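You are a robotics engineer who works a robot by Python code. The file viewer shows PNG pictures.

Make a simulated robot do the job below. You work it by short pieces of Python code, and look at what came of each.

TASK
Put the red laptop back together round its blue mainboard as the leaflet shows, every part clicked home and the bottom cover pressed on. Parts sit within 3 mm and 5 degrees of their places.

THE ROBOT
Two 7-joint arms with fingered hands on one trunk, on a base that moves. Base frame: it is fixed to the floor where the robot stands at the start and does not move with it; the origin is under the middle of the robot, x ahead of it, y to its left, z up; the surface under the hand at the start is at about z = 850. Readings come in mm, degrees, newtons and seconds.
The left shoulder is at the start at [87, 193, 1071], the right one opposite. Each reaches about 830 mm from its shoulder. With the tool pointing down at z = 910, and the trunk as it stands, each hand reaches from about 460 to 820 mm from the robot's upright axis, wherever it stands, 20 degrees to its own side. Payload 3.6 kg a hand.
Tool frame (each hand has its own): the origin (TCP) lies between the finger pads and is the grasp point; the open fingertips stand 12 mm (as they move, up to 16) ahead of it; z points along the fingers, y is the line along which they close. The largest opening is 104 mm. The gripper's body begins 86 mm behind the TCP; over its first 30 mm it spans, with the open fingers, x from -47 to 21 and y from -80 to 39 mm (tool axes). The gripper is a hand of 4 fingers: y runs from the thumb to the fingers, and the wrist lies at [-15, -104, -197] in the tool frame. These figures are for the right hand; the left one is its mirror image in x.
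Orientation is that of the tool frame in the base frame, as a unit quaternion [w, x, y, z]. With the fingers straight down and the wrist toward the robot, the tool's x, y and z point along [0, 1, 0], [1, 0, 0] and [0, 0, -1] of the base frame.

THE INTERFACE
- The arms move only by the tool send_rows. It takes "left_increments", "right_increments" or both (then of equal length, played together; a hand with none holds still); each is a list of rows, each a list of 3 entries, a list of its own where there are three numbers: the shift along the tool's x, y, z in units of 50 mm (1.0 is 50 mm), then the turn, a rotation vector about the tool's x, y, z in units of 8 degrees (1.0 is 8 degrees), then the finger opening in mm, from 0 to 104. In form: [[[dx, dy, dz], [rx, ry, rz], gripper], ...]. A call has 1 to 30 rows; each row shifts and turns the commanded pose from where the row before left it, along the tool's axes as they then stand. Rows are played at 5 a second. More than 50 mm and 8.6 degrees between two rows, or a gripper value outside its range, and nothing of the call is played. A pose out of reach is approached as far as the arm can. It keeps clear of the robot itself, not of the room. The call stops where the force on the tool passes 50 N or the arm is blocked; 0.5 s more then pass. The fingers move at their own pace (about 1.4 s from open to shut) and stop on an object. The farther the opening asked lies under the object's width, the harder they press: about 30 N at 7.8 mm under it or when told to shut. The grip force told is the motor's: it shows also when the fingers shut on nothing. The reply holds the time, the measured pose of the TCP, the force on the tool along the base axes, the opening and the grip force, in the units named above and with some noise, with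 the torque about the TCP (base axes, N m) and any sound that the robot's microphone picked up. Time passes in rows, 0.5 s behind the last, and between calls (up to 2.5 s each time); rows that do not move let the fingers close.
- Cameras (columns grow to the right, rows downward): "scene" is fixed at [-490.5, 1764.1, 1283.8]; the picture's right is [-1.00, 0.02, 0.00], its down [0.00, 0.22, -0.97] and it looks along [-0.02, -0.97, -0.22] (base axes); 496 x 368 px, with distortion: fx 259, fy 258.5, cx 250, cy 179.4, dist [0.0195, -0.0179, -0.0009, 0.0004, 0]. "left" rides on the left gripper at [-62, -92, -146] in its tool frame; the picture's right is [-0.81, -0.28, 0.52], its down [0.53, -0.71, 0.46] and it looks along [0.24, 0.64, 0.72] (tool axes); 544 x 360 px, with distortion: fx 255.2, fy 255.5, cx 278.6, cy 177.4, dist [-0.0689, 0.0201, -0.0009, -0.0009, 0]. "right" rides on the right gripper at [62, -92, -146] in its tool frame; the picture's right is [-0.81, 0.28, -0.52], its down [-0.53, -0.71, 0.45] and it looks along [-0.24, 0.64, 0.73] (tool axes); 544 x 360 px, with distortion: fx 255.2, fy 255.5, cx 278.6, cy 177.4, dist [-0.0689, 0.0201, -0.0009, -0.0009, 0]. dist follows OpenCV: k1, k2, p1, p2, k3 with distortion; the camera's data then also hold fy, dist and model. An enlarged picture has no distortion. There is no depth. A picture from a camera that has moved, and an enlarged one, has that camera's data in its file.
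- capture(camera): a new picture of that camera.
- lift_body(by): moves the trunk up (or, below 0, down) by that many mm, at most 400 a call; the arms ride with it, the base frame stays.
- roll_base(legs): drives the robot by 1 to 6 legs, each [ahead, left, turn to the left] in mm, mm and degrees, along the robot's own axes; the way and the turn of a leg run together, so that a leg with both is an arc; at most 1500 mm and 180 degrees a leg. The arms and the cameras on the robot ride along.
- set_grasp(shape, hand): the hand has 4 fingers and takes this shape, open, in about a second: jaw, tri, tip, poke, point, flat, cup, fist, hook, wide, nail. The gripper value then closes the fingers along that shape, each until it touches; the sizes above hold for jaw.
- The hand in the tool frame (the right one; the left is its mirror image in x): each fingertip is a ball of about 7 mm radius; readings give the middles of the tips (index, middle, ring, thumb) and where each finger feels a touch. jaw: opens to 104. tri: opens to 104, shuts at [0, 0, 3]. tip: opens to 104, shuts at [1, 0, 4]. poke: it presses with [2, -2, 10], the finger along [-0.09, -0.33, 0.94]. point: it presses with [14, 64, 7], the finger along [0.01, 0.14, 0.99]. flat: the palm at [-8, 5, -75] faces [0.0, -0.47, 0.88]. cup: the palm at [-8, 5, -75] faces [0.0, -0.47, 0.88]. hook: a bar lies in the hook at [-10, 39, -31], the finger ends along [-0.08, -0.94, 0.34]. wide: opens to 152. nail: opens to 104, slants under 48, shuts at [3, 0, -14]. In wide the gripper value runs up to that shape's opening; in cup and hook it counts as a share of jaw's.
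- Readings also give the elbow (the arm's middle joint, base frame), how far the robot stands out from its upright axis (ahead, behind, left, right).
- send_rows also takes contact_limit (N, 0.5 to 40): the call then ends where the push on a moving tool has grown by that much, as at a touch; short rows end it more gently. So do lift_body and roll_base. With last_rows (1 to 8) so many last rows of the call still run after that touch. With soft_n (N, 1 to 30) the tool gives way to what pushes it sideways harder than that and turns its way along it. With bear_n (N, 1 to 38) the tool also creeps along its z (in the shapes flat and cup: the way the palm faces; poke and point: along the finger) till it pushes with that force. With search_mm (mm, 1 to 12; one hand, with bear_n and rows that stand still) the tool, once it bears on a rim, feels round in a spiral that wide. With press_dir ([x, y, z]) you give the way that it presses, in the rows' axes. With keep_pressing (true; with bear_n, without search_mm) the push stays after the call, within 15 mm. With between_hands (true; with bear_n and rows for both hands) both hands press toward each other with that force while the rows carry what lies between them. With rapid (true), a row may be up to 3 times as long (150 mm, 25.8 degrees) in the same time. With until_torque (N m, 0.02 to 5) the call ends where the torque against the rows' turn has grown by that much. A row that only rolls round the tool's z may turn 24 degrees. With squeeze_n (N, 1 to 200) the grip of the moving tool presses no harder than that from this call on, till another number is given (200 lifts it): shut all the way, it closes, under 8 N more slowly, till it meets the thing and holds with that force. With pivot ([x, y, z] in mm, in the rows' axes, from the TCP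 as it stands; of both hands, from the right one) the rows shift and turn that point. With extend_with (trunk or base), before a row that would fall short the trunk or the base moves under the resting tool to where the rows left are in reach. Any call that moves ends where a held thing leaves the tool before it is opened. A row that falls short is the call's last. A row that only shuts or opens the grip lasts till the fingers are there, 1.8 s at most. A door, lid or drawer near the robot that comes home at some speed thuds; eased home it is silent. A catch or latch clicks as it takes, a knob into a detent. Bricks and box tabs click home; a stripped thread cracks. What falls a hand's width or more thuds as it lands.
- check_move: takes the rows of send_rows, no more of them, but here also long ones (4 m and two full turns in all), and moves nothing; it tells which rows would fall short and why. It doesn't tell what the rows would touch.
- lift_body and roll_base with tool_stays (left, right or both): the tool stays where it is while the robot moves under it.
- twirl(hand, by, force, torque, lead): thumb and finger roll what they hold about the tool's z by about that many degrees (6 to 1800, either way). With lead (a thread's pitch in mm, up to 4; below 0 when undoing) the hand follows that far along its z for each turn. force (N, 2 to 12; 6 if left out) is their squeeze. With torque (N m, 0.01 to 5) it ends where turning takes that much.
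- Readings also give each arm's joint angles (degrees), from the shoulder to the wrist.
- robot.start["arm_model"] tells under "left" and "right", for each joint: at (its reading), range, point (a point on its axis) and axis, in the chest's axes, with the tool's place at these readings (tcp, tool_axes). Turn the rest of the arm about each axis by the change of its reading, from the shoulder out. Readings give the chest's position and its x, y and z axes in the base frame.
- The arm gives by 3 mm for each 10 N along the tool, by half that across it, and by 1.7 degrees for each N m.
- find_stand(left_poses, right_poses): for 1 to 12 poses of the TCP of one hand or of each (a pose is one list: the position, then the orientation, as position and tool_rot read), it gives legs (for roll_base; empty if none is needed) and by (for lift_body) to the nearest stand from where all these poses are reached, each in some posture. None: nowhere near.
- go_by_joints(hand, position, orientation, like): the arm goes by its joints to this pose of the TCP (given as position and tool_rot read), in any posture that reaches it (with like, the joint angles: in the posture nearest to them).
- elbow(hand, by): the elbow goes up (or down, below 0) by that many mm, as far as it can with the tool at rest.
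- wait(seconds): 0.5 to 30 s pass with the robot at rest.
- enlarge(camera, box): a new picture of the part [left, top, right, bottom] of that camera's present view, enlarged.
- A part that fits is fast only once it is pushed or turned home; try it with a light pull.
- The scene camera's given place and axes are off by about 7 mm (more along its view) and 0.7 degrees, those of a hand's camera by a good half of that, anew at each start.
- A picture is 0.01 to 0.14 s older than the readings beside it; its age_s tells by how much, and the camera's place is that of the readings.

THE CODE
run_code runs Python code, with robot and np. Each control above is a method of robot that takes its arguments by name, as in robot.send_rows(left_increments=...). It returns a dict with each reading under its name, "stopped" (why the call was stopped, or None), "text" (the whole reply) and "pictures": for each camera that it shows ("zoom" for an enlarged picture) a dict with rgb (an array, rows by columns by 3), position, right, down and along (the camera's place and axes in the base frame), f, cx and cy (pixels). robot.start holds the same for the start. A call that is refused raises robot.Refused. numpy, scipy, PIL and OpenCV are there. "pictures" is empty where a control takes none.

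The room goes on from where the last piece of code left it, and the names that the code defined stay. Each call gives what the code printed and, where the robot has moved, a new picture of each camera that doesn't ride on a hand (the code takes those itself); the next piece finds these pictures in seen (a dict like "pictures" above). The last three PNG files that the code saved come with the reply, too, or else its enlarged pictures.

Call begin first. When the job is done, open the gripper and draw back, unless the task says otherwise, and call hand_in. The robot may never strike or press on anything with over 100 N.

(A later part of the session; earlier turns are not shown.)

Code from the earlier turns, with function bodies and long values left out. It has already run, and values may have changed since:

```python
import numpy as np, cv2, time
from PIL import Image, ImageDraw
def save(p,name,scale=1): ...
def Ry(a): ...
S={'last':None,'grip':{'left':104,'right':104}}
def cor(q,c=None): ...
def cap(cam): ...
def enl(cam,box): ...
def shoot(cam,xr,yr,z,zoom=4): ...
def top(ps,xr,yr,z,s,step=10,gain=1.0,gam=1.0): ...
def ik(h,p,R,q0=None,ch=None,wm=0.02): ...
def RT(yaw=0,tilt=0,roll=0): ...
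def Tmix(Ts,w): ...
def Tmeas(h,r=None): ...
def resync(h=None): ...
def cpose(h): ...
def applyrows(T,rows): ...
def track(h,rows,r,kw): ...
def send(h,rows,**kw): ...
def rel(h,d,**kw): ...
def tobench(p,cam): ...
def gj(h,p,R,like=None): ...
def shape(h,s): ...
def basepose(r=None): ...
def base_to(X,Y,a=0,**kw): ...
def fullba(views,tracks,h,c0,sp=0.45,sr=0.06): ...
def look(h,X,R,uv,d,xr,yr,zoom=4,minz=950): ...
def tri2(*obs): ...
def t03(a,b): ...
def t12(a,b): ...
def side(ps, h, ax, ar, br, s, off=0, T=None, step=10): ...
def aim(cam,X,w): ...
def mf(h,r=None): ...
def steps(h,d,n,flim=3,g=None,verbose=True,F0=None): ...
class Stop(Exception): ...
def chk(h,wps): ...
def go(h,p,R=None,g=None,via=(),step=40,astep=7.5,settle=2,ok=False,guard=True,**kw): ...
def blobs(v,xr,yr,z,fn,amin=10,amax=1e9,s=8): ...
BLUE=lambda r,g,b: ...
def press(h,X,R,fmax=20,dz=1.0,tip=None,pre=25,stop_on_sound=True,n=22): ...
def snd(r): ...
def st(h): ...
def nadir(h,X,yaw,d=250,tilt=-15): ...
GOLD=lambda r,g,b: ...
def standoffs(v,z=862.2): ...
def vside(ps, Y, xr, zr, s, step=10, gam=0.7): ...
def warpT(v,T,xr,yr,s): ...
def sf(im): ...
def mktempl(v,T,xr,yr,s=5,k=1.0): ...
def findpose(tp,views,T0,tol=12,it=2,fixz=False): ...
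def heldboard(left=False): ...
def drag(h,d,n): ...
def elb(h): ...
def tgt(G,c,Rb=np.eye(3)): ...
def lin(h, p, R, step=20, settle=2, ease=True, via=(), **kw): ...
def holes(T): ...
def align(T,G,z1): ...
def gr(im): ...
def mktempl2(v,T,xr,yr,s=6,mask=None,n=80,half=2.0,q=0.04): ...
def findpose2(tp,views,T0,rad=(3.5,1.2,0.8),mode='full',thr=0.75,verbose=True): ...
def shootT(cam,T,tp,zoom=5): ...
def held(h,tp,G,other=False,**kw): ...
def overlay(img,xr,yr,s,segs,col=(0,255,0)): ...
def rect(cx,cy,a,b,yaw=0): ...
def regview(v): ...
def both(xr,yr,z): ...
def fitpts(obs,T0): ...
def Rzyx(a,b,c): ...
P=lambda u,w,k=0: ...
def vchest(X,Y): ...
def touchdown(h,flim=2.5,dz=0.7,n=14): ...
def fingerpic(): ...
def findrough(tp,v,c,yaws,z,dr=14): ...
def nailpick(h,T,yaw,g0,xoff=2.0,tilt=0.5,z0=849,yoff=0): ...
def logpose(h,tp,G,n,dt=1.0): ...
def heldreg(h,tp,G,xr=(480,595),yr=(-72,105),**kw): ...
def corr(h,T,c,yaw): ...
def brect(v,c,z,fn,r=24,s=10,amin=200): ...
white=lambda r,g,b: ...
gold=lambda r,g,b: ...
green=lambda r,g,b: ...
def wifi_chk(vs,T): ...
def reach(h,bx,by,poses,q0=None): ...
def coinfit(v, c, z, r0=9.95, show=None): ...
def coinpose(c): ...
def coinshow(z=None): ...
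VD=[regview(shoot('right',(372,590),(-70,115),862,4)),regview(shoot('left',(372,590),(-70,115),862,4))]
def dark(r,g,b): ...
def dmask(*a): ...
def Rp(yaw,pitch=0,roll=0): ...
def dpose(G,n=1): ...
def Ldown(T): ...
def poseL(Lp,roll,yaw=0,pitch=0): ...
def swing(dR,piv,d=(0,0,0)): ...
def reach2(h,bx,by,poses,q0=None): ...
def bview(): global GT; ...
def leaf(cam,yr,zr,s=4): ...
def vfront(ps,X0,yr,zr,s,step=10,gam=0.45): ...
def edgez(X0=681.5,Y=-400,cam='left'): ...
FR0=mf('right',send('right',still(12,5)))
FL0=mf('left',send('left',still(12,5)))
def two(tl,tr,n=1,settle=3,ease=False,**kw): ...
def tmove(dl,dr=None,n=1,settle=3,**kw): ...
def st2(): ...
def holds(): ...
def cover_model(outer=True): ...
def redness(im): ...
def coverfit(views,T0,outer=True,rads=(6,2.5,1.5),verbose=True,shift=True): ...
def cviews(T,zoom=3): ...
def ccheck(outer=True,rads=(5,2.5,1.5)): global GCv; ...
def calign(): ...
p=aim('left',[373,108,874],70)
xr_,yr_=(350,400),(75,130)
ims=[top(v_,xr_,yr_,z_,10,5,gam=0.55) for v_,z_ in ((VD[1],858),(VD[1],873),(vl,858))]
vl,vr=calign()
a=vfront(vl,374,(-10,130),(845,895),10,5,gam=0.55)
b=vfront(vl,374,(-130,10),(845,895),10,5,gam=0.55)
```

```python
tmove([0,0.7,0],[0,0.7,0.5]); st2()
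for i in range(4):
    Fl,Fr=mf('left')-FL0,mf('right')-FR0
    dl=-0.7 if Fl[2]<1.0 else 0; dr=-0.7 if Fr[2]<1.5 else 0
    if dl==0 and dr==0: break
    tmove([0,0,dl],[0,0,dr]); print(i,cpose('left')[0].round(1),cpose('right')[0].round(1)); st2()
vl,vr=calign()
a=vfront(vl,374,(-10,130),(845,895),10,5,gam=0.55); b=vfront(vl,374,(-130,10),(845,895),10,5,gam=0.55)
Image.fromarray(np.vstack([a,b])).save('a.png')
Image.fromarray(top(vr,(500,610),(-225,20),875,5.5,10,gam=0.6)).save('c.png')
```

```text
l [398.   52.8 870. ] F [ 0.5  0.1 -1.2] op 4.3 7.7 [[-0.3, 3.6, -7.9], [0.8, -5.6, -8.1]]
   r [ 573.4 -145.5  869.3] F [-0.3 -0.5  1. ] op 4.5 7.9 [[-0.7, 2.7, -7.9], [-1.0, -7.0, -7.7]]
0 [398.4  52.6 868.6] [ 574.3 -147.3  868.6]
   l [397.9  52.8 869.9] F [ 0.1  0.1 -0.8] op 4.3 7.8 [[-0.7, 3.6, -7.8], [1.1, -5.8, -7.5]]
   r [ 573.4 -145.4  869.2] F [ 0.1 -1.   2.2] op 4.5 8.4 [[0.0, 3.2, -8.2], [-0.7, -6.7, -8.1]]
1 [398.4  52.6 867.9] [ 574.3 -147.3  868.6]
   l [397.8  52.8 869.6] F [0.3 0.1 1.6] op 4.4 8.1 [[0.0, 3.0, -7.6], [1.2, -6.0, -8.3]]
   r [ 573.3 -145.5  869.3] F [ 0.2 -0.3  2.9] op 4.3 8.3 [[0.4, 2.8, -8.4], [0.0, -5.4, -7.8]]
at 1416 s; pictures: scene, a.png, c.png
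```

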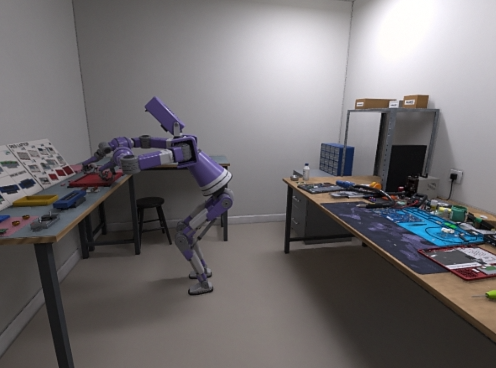

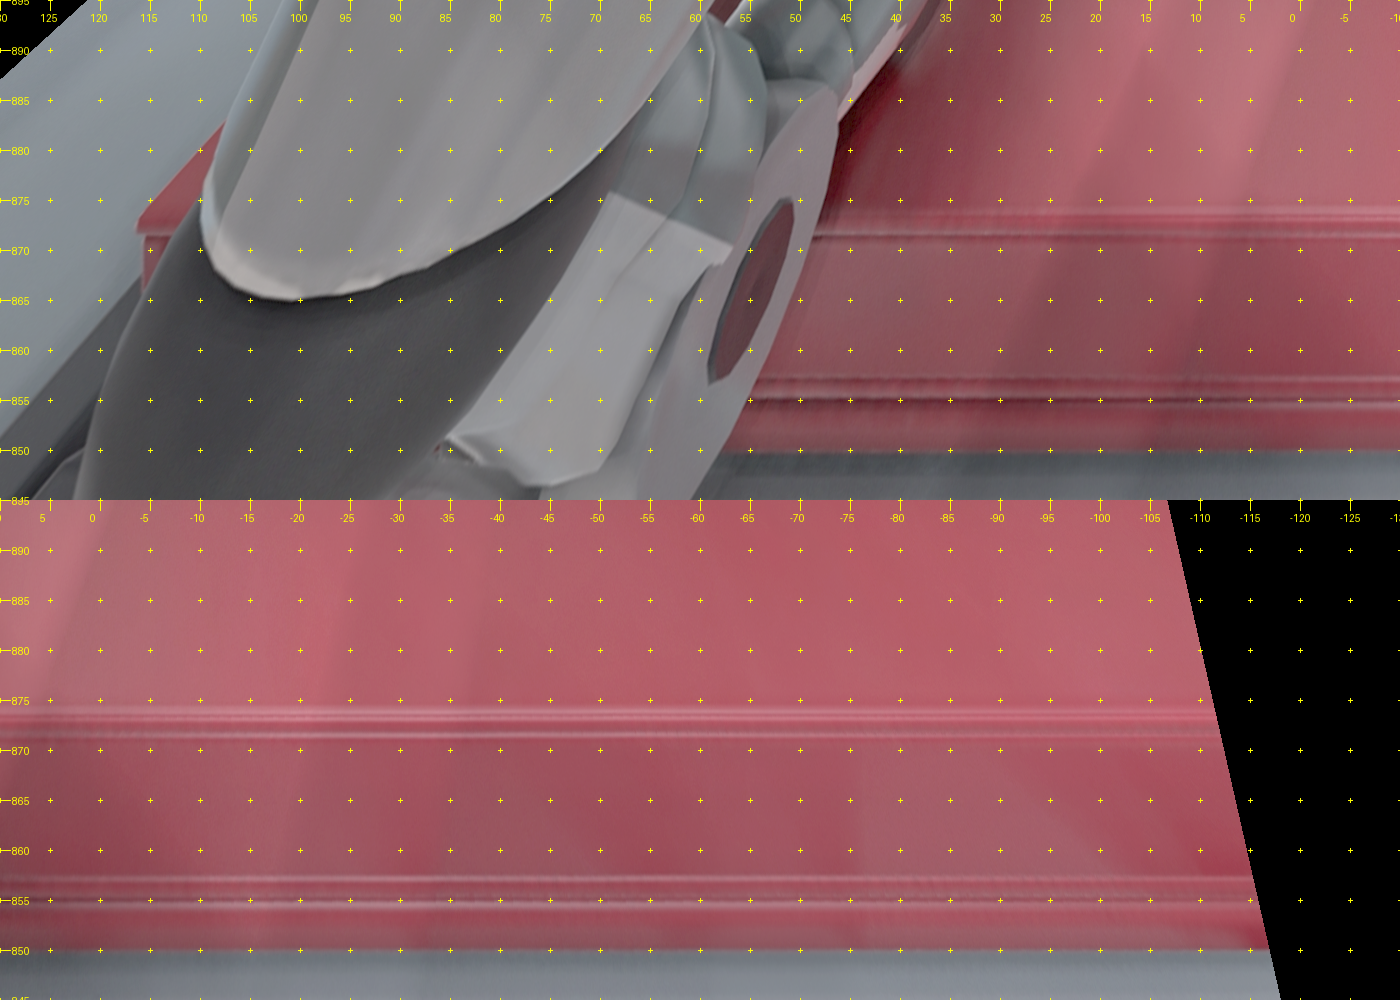

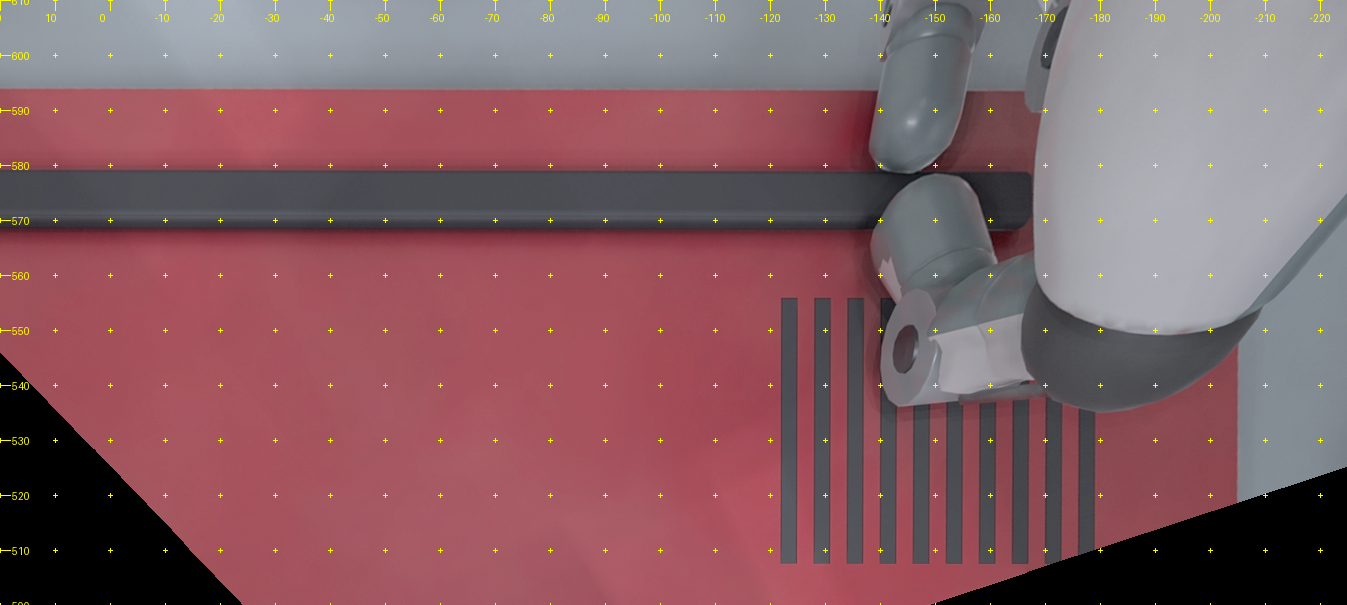

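```python
tmove([0,0,0.7],[0,0,0.7],settle=2)
S['grip']['left']=S['grip']['right']=13
r=tmove([0,0,0],n=1,settle=5,squeeze_n=200); st2()
r=tmove([0,0,8],n=3,settle=1); r=tmove([0,0,40],n=4,settle=1); st2()
go('left',[470,230,960],RT(-55,15),step=30); go('right',[560,-330,960],RT(50,15),step=30); st('left'); st('right')
vl=shoot('left',(365,600),(60,125),865,5); vr=shoot('right',(365,600),(-215,-150),865,5)
print(cor(vl[0])['position'].round(1),cor(vr[0])['position'].round(1))
a=vside(vl,114.2,(365,602),(845,890),6,10,gam=0.55); b=vside(vr,-205.8,(365,602),(845,890),6,10,gam=0.55)
Image.fromarray(np.vstack([a,b])).save('a.png'); save(cap('left'),'b.png',2); save(cap('right'),'c.png',2)
```

```text
l [398.3  53.5 869.3] F [ 0.  -0.3  0. ] op 12.9 0.0 None
   r [ 573.3 -145.5  869.3] F [-0.2  0.1  0.8] op 13.4 0.0 None
   l [397.8  52.5 917.1] F [-0.2 -0.5 -0.1] op 12.9 0.1 None
   r [ 573.3 -146.3  917.5] F [0.4 0.1 1.4] op 13.4 0.0 None
Traceback (most recent call last):
  File "code221", line 5, in <module>
    go('left',[470,230,960],RT(-55,15),step=30); go('right',[560,-330,960],RT(50,15),step=30); st('left'); st('right')
                                                 ~~^^^^^^^^^^^^^^^^^^^^^^^^^^^^^^^^^^^^^^^^^^
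  File "code42", line 8, in go
    if e>1 or q[3]<28: raise Stop('guard %s %.1f %s'%(np.round(pp),e,q.round()))
                       ^^^^^^^^^^^^^^^^^^^^^^^^^^^^^^^^^^^^^^^^^^^^^^^^^^^^^^^^^
Stop: guard [ 560 -330  960] 6.7 [129.  30. -86.  11. 133. -75. -72.]
at 1424 s; pictures: scene
```

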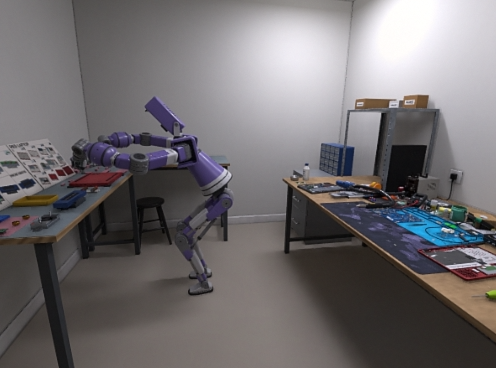

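```python
go('right',[480,-250,960],RT(30,10),step=30)
go('left',[400,230,965],RT(-55,15),step=30)
r=base_to(-60,-46); print(basepose(),r['stopped'])
go('left',[520,215,955],RT(-60,20),step=30); go('right',[520,-307,955],RT(60,20),step=30); st('left'); st('right')
def seams():
    vl=shoot('left',(365,600),(90,125),865,5); vr=shoot('right',(365,600),(-215,-180),865,5)
    print(cor(vl[0])['position'].round(1),cor(vr[0])['position'].round(1))
    a=vside(vl,114.2,(365,602),(845,890),6,10,gam=0.55); b=vside(vr,-205.8,(365,602),(845,890),6,10,gam=0.55)
    Image.fromarray(np.vstack([a,b])).save('a.png')
seams(); save(cap('left'),'b.png',2); save(cap('right'),'c.png',2)
```

```text
[] (array([-66.43724564, -45.04911089]), 0.3999999999999986)
(array([-66.43724564, -45.04911089]), 0.3999999999999986) None
left p [519.7 216.  954.4] ytr [-59.9  20.2  -0.1] open 12.9 gf 0.1 F [-0.  -0.5  0. ] q [103, 62, -53, 84, 118, -65, -48] 
right p [ 518.7 -307.   954.2] ytr [60.2 20.3 -0.1] open 13.4 gf 0.0 F [-0.4  0.2  0.1] q [117, 68, -74, 85, 128, -58, -52] 
[ 395.7  301.9 1063.6] [ 394.9 -388.4 1053.9]
at 1430 s; pictures: scene, a.png, b.png, c.png
```

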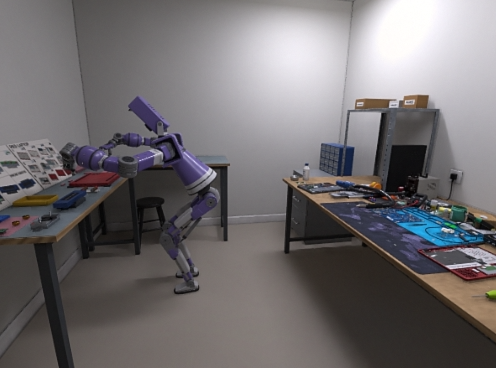

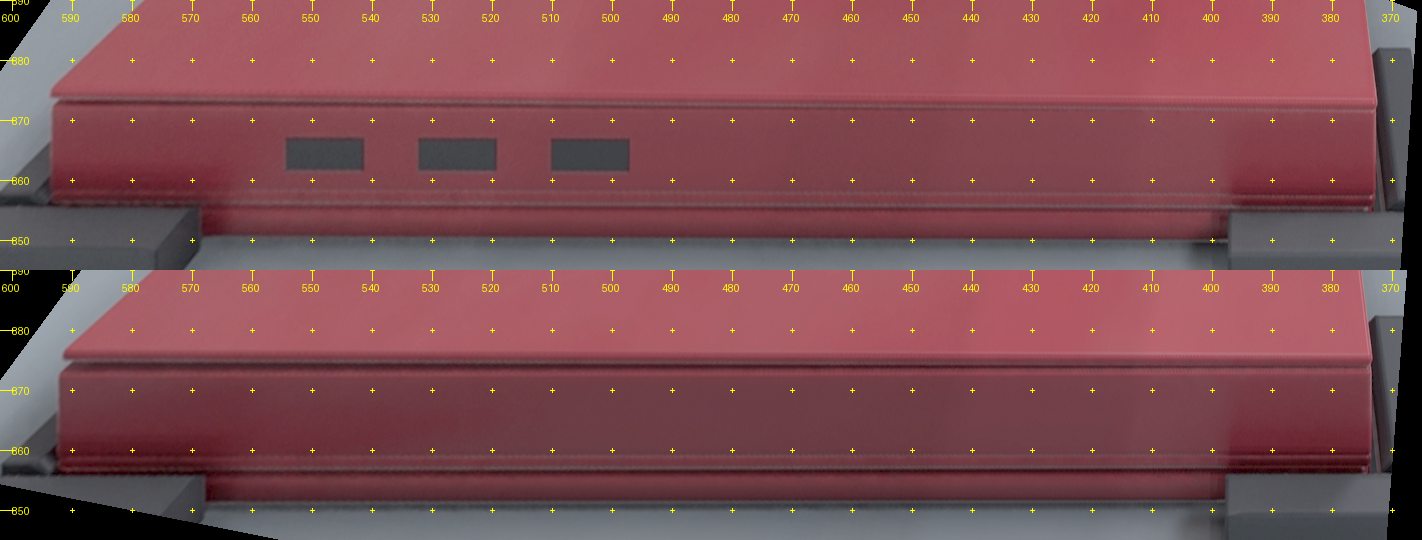

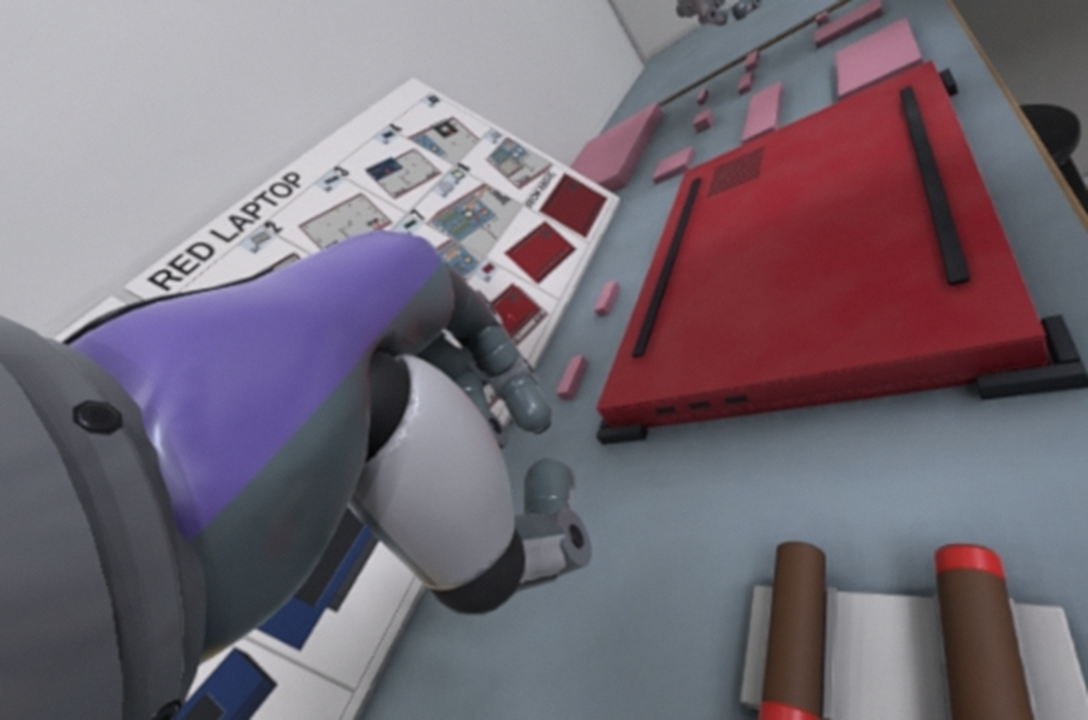

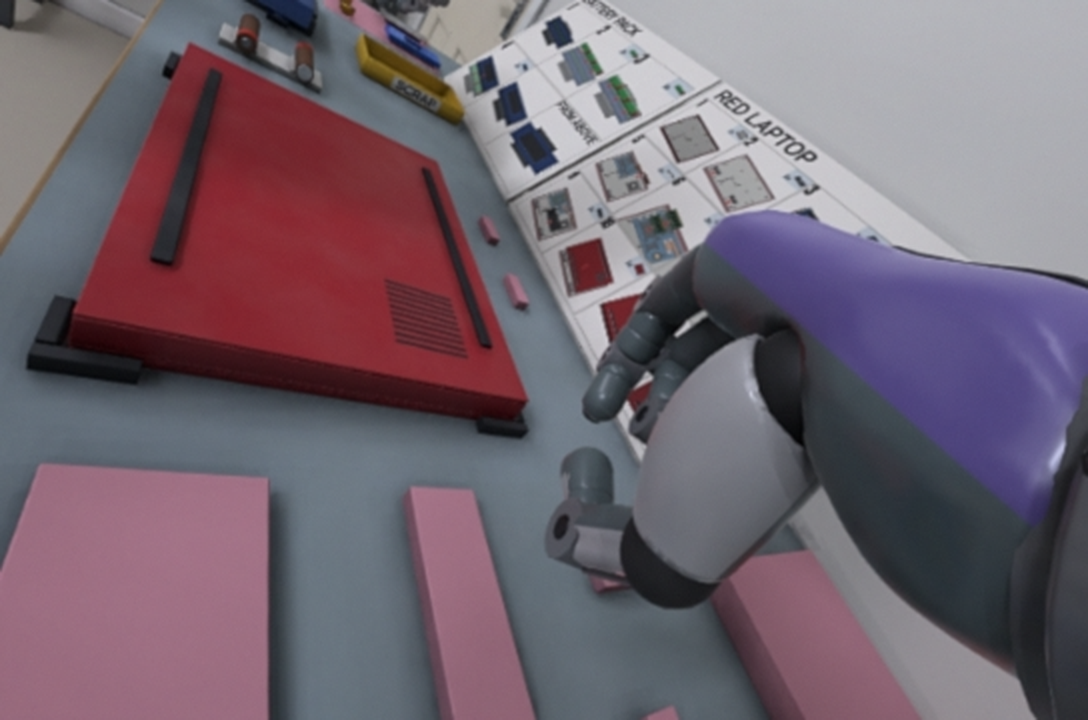

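```python
go('right',[490,-90,940],RT(25,5),step=30)
shape('right','poke')
h=press('right',[486,-46,875.5],RT(25,5),fmax=25,tip=[3.5,2,11.5],stop_on_sound=False,n=14); print(h); st('right')
```

```text
[] 0.2 [[2.1, 2.8, 3.9], [-8.7, -3.6, -42.4], [-24.8, -6.3, -50.4], [10.3, 0.8, -39.1]]
  z 877.6/877.5 [-0.1 -0.1  0.2]  
  z 876.6/877.4 [ 0.3 -0.2  0.4]  
  z 875.6/874.1 [ 0.2 -0.1 -0.1]  
  z 874.6/874.5 [ 0.1 -0.4  1. ]  
  z 873.6/874.1 [ 0.6 -0.3  1.6]  [4.8, 3.0, 9.9]
  z 872.6/874.7 [-0.8 -1.3  4.2]  
  z 871.6/874.7 [-2.1 -0.7  4.7]  
  z 870.6/874.9 [-1.9 -1.6  8.2]  
  z 869.6/874.9 [-2.7 -1.1  9. ]  [4.9, 4.3, 10.8]
  z 868.6/874.4 [-2.3 -1.5 10.1]  
  z 867.6/875.0 [-2.5 -2.2 13.4]  
  z 866.6/874.9 [-2.1 -1.5 14.1]  
  z 865.6/874.1 [-2.  -1.6 14.7]  [4.7, 3.5, 10.1]
  z 864.6/874.5 [-2.9 -2.2 17.3]  
False
right p [484.3 -51.8 911.6] ytr [25.   5.1 -0.1] open 0.2 gf 0.0 F [ 0.1 -0.5  0.2] q [130, 35, -92, 113, 59, -65, 61]
at 1452 s; pictures: scene
```

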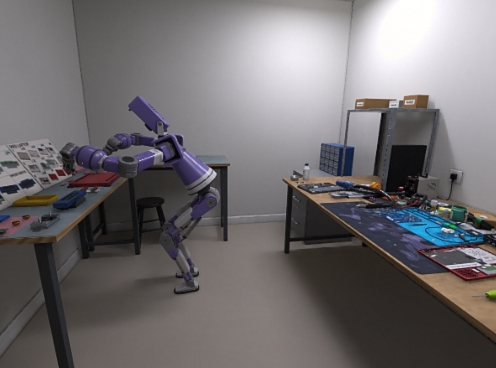

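```python
go('right',[560,-300,945],RT(65,25),step=30,via=[([500,-150,950],RT(35,10))]); go('left',[560,205,945],RT(-65,25),step=30); st('right'); st('left')
seams()
def g2(p,name,gam=0.55): Image.fromarray((255*(p['rgb']/255.)**gam).astype(np.uint8)).resize((1088,720),Image.BICUBIC).save(name)
g2(aim('right',[588,-205,872],60),'b.png'); g2(aim('left',[588,114,872],60),'c.png')
```

```text
right p [ 560.1 -299.4  945.4] ytr [64.9 24.8  0.2] open 0.2 gf 0.1 F [-0.1  0.2  0.1] q [112, 57, -69, 68, 134, -65, -64] 
left p [560.  205.3 945.1] ytr [-64.8  25.   -0.1] open 12.9 gf 0.0 F [-0.1  0.4 -0.2] q [103, 52, -50, 68, 121, -70, -60] 
[ 439.9  309.4 1042.2] [ 440.6 -398.6 1033.7]
at 1456 s; pictures: scene, a.png, b.png, c.png
```

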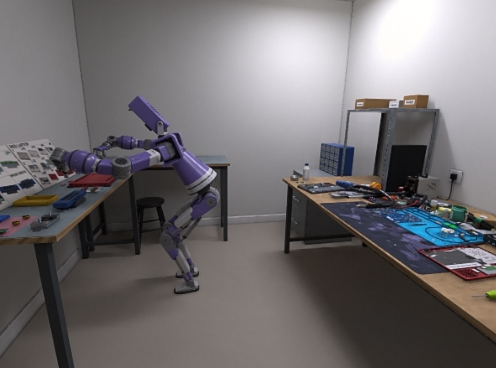

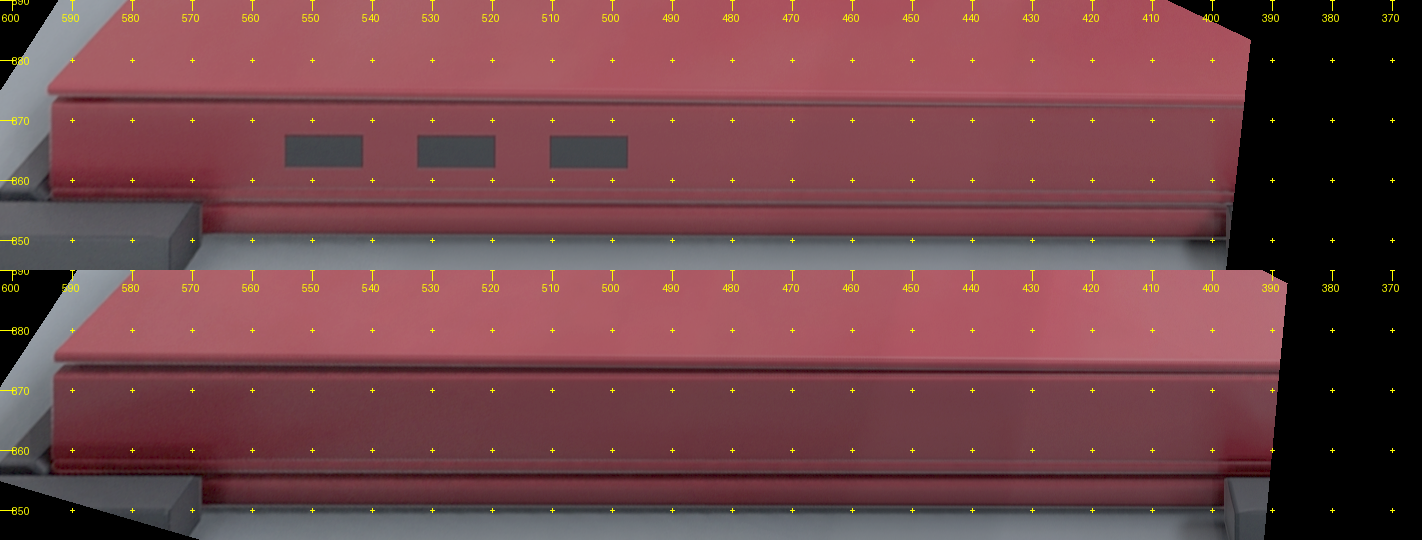

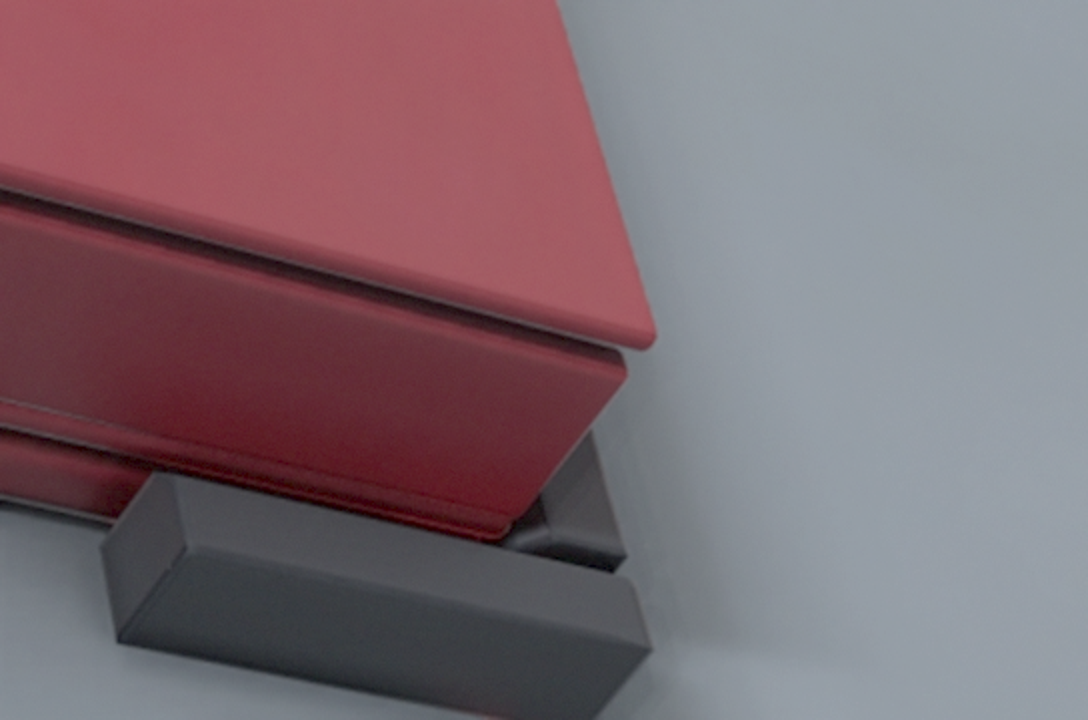

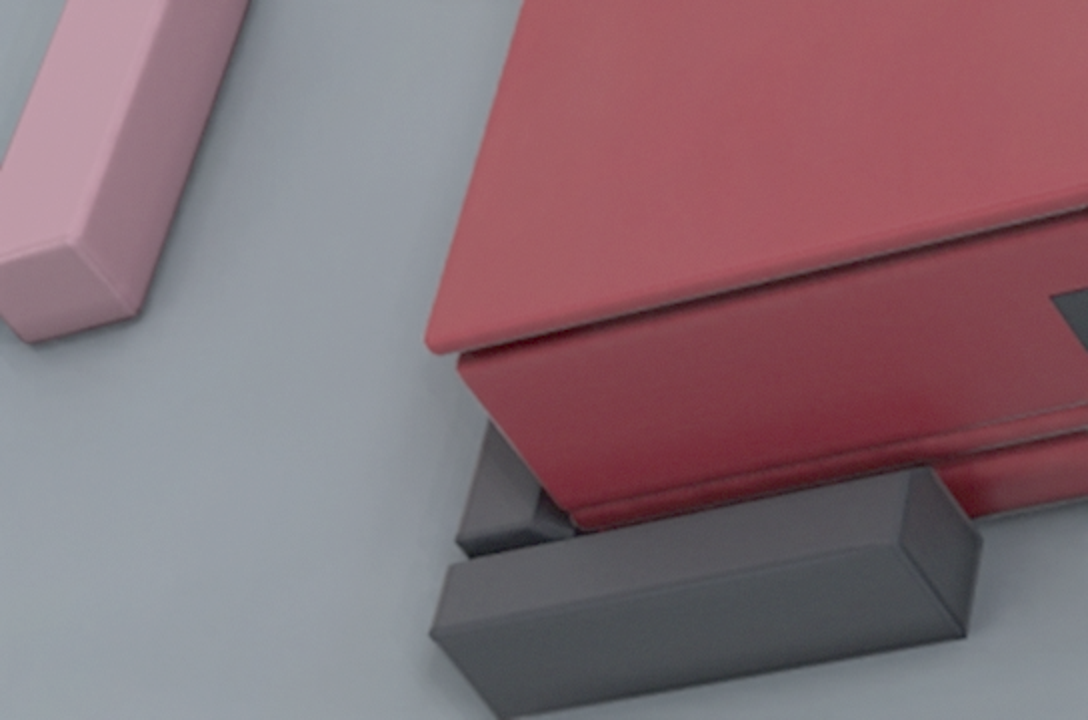

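```python
import inspect
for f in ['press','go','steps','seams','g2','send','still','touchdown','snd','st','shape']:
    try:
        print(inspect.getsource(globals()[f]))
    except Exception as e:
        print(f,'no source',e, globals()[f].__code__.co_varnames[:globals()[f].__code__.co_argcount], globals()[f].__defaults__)
print(cpose('right'),cpose('left'))
print(robot.start.get('text','')[:3000])
```

```text
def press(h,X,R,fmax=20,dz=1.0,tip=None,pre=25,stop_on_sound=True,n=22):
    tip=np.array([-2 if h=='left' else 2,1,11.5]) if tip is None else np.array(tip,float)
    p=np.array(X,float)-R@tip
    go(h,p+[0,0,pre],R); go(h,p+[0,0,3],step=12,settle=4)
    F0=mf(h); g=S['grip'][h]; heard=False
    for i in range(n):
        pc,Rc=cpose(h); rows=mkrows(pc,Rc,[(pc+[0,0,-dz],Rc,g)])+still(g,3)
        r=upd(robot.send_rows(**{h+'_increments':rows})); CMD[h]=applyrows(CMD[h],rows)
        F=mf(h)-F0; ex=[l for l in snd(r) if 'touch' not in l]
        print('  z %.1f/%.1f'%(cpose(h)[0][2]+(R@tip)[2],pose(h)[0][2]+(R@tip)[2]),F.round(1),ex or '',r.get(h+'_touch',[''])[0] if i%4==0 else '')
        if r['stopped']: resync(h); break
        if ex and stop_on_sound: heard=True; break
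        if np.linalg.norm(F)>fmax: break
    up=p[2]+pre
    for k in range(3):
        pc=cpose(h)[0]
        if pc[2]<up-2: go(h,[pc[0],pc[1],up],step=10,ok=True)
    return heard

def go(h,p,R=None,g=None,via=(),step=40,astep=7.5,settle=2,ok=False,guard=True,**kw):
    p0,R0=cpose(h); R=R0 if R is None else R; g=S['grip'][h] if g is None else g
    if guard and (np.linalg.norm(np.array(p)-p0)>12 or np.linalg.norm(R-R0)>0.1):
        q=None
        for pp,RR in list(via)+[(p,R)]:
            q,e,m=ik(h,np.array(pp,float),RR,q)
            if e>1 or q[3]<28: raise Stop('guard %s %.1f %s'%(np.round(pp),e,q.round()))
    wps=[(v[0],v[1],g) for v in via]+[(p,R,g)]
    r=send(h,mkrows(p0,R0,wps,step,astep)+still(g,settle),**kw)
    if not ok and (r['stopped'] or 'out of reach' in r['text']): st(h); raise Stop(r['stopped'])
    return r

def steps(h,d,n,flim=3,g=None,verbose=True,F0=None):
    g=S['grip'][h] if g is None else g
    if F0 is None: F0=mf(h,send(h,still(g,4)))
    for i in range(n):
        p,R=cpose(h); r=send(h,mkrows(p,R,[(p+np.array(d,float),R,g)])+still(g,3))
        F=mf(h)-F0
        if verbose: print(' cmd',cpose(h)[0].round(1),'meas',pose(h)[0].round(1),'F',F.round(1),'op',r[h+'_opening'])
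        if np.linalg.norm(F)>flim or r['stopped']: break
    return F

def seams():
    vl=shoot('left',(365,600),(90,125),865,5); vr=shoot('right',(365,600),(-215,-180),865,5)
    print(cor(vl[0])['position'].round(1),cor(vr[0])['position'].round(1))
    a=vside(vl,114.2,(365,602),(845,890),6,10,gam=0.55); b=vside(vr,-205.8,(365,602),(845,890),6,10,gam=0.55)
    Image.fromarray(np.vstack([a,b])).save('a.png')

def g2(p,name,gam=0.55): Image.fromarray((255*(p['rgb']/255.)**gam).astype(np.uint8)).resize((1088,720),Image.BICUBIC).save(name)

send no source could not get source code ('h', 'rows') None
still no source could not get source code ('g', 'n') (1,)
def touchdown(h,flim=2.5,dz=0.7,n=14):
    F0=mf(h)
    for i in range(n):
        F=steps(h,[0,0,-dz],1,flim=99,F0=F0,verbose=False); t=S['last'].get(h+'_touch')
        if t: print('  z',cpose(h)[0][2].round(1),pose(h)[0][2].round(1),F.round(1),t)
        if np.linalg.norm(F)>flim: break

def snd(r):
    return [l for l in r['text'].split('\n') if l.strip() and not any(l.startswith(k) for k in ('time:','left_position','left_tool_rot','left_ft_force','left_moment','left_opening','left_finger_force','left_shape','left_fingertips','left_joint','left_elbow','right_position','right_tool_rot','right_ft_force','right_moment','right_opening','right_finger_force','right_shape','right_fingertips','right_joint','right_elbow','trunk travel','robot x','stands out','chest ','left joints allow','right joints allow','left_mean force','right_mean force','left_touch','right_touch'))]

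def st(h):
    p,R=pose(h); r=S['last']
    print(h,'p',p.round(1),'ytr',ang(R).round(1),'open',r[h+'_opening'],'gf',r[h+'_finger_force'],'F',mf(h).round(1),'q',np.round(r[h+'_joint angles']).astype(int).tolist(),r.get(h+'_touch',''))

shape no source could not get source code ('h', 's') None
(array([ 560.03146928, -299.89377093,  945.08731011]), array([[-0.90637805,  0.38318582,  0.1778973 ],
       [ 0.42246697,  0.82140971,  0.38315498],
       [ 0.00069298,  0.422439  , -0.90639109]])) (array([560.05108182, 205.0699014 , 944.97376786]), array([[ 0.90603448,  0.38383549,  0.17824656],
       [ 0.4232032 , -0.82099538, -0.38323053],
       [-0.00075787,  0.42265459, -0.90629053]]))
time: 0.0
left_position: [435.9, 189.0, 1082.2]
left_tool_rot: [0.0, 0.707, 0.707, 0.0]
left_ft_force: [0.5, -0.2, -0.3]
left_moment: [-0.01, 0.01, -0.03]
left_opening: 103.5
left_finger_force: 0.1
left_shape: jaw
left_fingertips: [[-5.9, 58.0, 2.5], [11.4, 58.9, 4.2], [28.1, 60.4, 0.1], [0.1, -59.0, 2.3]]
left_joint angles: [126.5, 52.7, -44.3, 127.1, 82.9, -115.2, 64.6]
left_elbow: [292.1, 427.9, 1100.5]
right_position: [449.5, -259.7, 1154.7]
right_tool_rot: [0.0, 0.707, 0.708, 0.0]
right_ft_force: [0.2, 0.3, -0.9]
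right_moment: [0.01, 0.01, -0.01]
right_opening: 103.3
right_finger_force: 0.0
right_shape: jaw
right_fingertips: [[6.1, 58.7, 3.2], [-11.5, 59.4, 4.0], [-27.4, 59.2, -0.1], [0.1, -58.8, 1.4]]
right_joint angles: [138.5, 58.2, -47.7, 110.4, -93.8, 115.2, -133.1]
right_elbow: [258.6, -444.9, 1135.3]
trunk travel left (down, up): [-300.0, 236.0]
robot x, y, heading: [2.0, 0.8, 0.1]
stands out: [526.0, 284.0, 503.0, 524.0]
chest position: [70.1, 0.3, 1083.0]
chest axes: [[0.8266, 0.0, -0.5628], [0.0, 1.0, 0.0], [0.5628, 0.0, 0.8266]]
at 1456 s; pictures: none, as the robot has not moved
```

```python
import os,glob
print(sorted([(f,os.path.getsize(f)) for f in glob.glob('*.png')]))
print(os.getcwd())
p=robot.capture(camera='scene')['pictures']['scene']
Image.fromarray(p['rgb']).resize((992,736),Image.BICUBIC).save('s.png')
pl=robot.capture(camera='left')['pictures']['left']; g2(pl,'b.png',0.8)
pr=robot.capture(camera='right')['pictures']['right']; g2(pr,'c.png',0.8)
```

```text
[('a.png', 616968), ('b.png', 463306), ('c.png', 465826), ('l.png', 670937), ('leaf.png', 2277210), ('o.png', 893192), ('o1.png', 1171137), ('o2.png', 1386214), ('r.png', 629038), ('x.png', 34989), ('z.png', 747459), ('z1.png', 690455), ('z2.png', 748601), ('z3.png', 797689)]
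/workdir/runs/start0
at 1456 s; pictures: s.png, b.png, c.png
```

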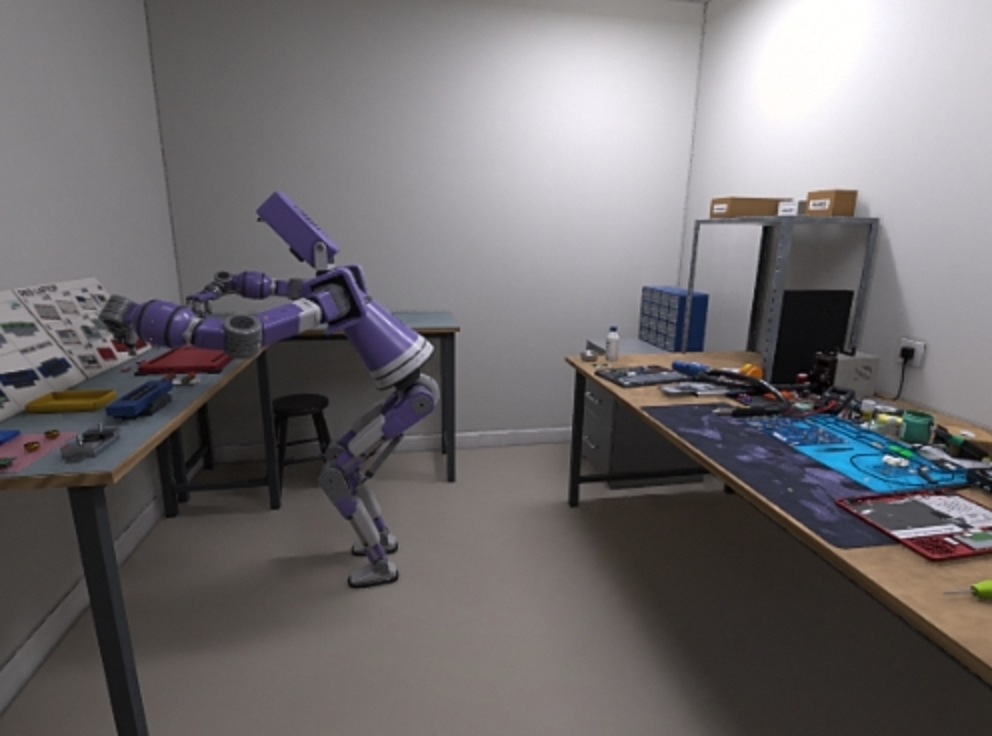

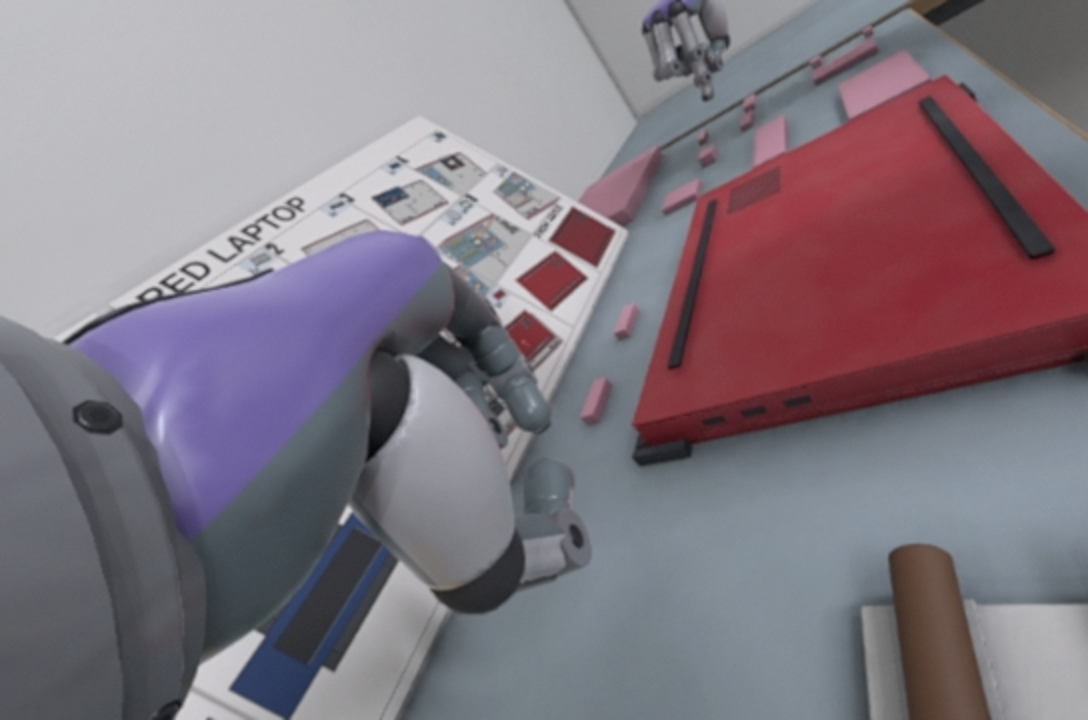

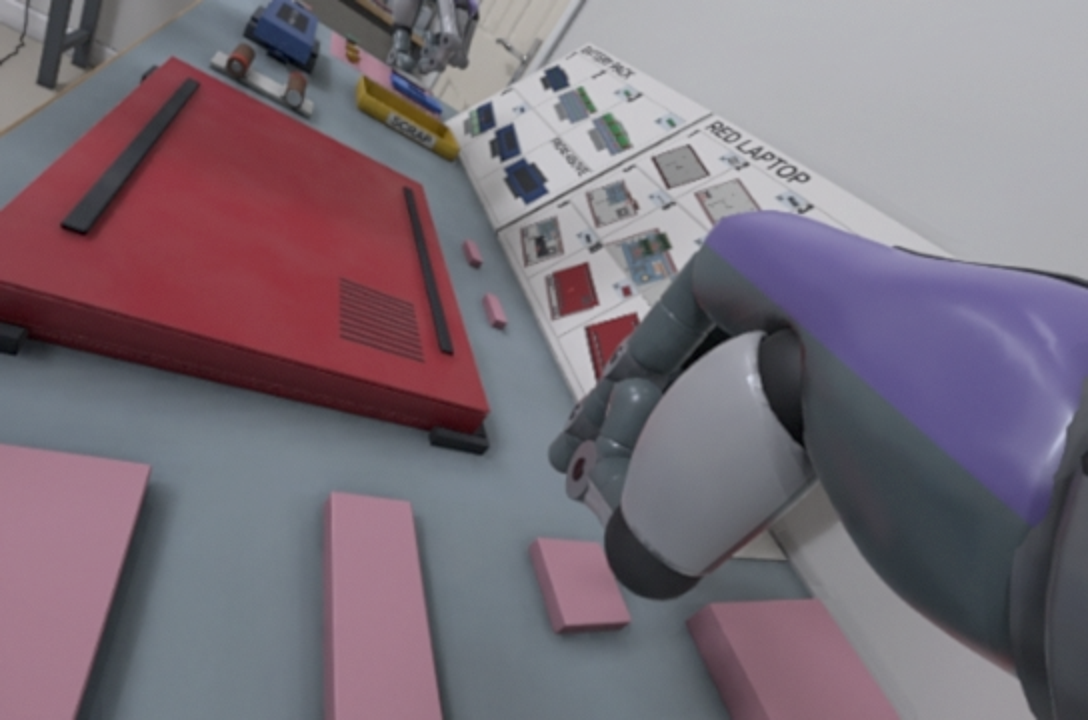

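View /workdir/runs/start0/leaf.png

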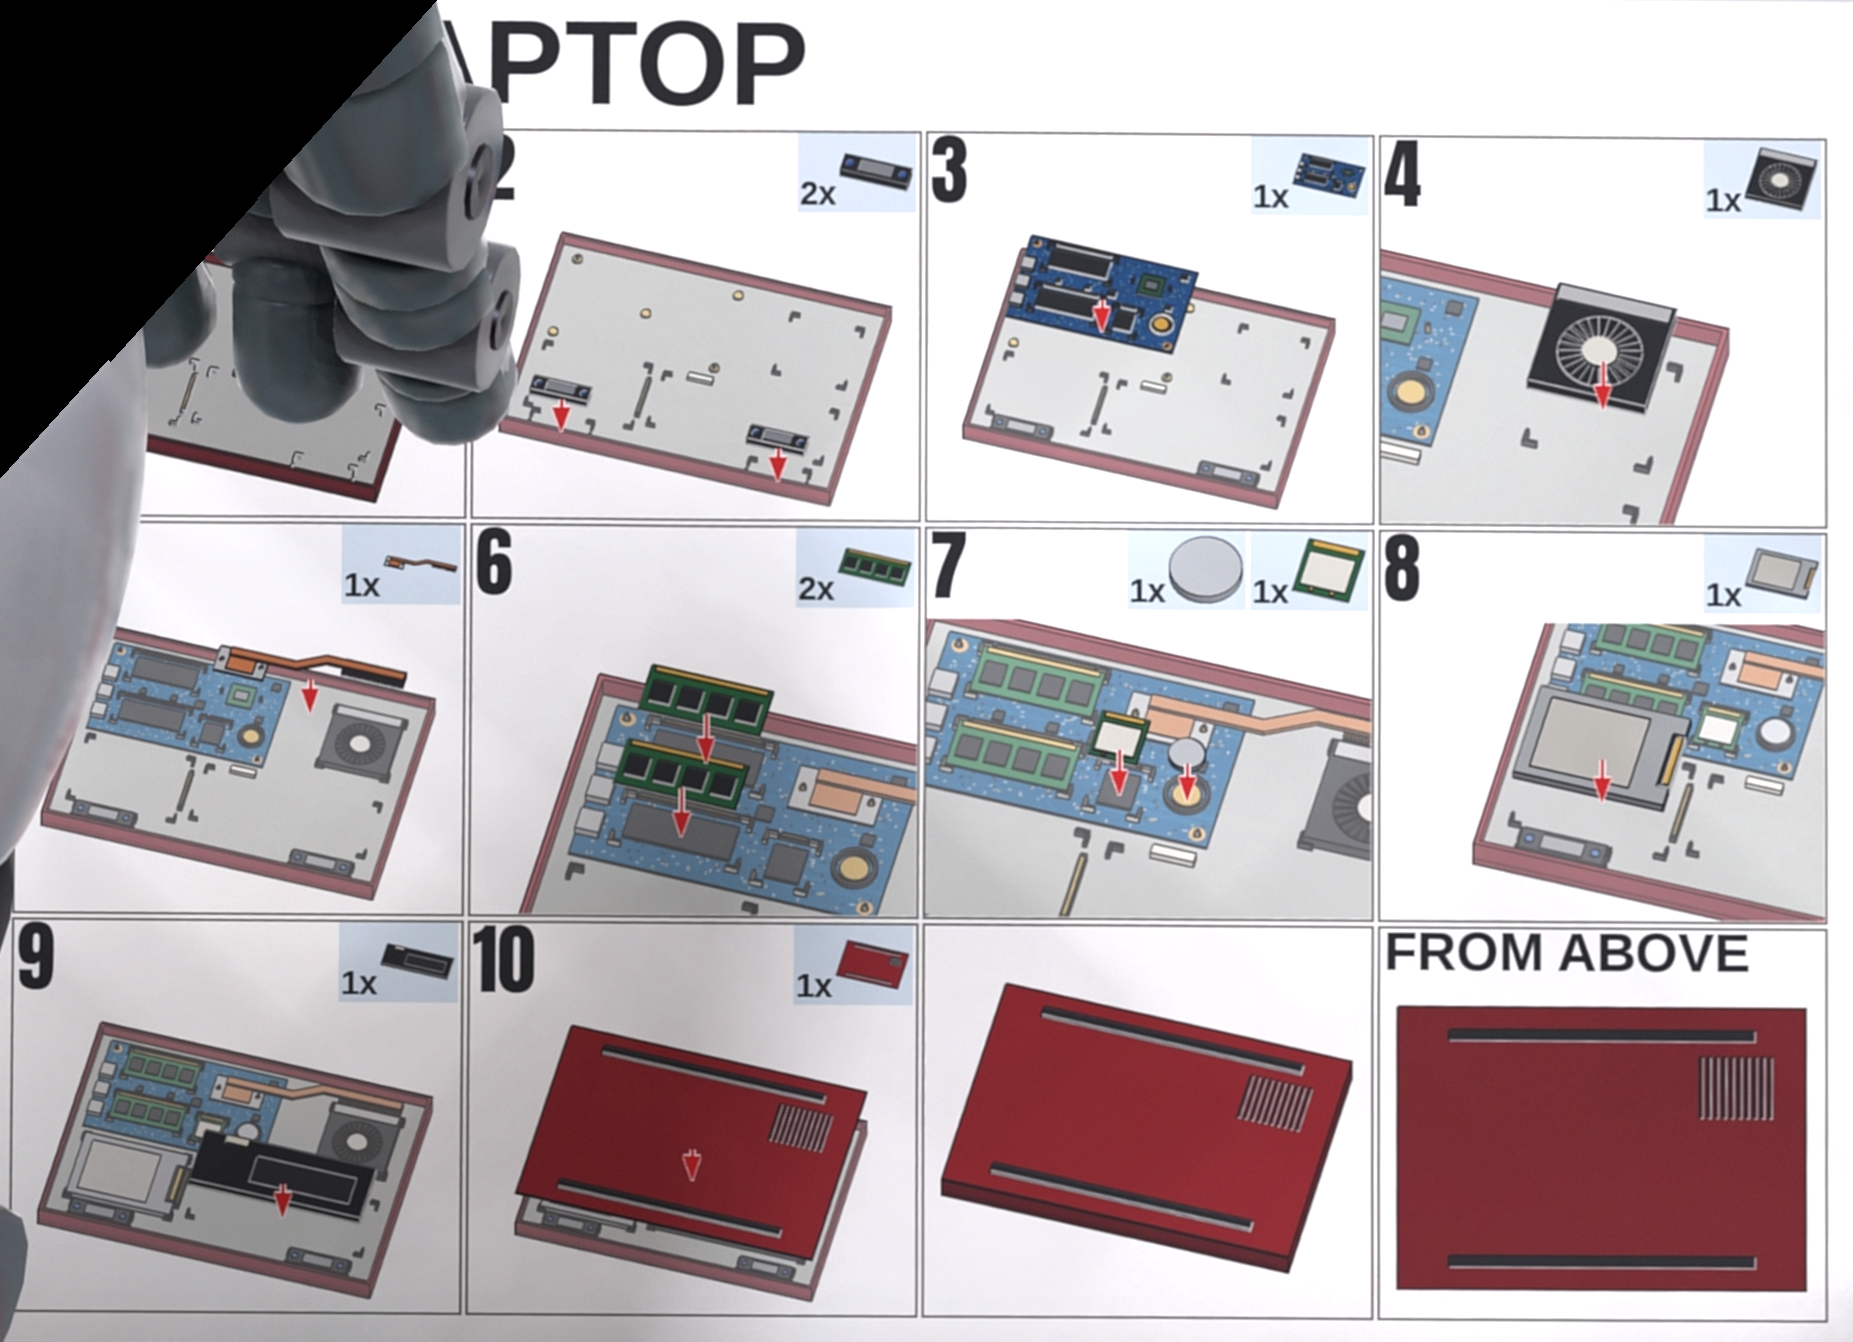

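```python
R=RT(25,5)
tip=np.array([3.5,2,11.5])
print(ik('right',np.array([571.5,-46,877.5])-R@tip,R))
go('right',[560,-250,960],RT(45,15))
go('right',np.array([571.5,-46,930])-R@tip,R)
h_=press('right',[571.5,-46,877.5],R,fmax=25,dz=1.0,tip=tip,n=26)
print(h_); st('right')
```

```text
(array([119.9973777 ,  28.31928767, -83.75617148,  91.17973961,  58.64860583, -62.05694217,  44.10207434]), np.float64(0.006269489788482585), np.float64(50.00262230381347))
  z 879.6/878.9 [ 0.6  0.3 -0.6]  
  z 878.6/878.6 [ 0.1 -0.6  0.4]  
  z 877.6/878.6 [ 0.2 -0.5  3.3]  
  z 876.6/878.5 [ 0.3 -0.7  4.2] ['heard: snap'] 
  [right] heard: pop
True
right p [570.6 -50.3 914.3] ytr [25.   5.  -0.1] open 0.2 gf 0.0 F [ 0.1 -0.2  0.2] q [131, 28, -96, 90, 67, -56, 47]
at 1465 s; pictures: scene
```

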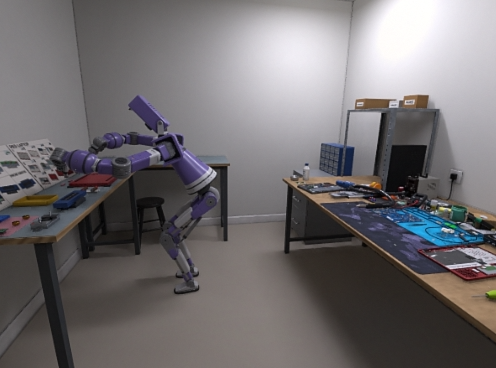

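```python
go('right',[560,-250,960],RT(45,15))
go('right',[560,-300,945],RT(65,25))
seams()
g2(aim('right',[588,-205,872],60),'b.png'); g2(aim('left',[588,114,872],60),'c.png')
```

```text
[ 439.6  308.9 1042.3] [ 441.2 -400.  1031.9]
at 1468 s; pictures: scene, a.png, b.png, c.png
```

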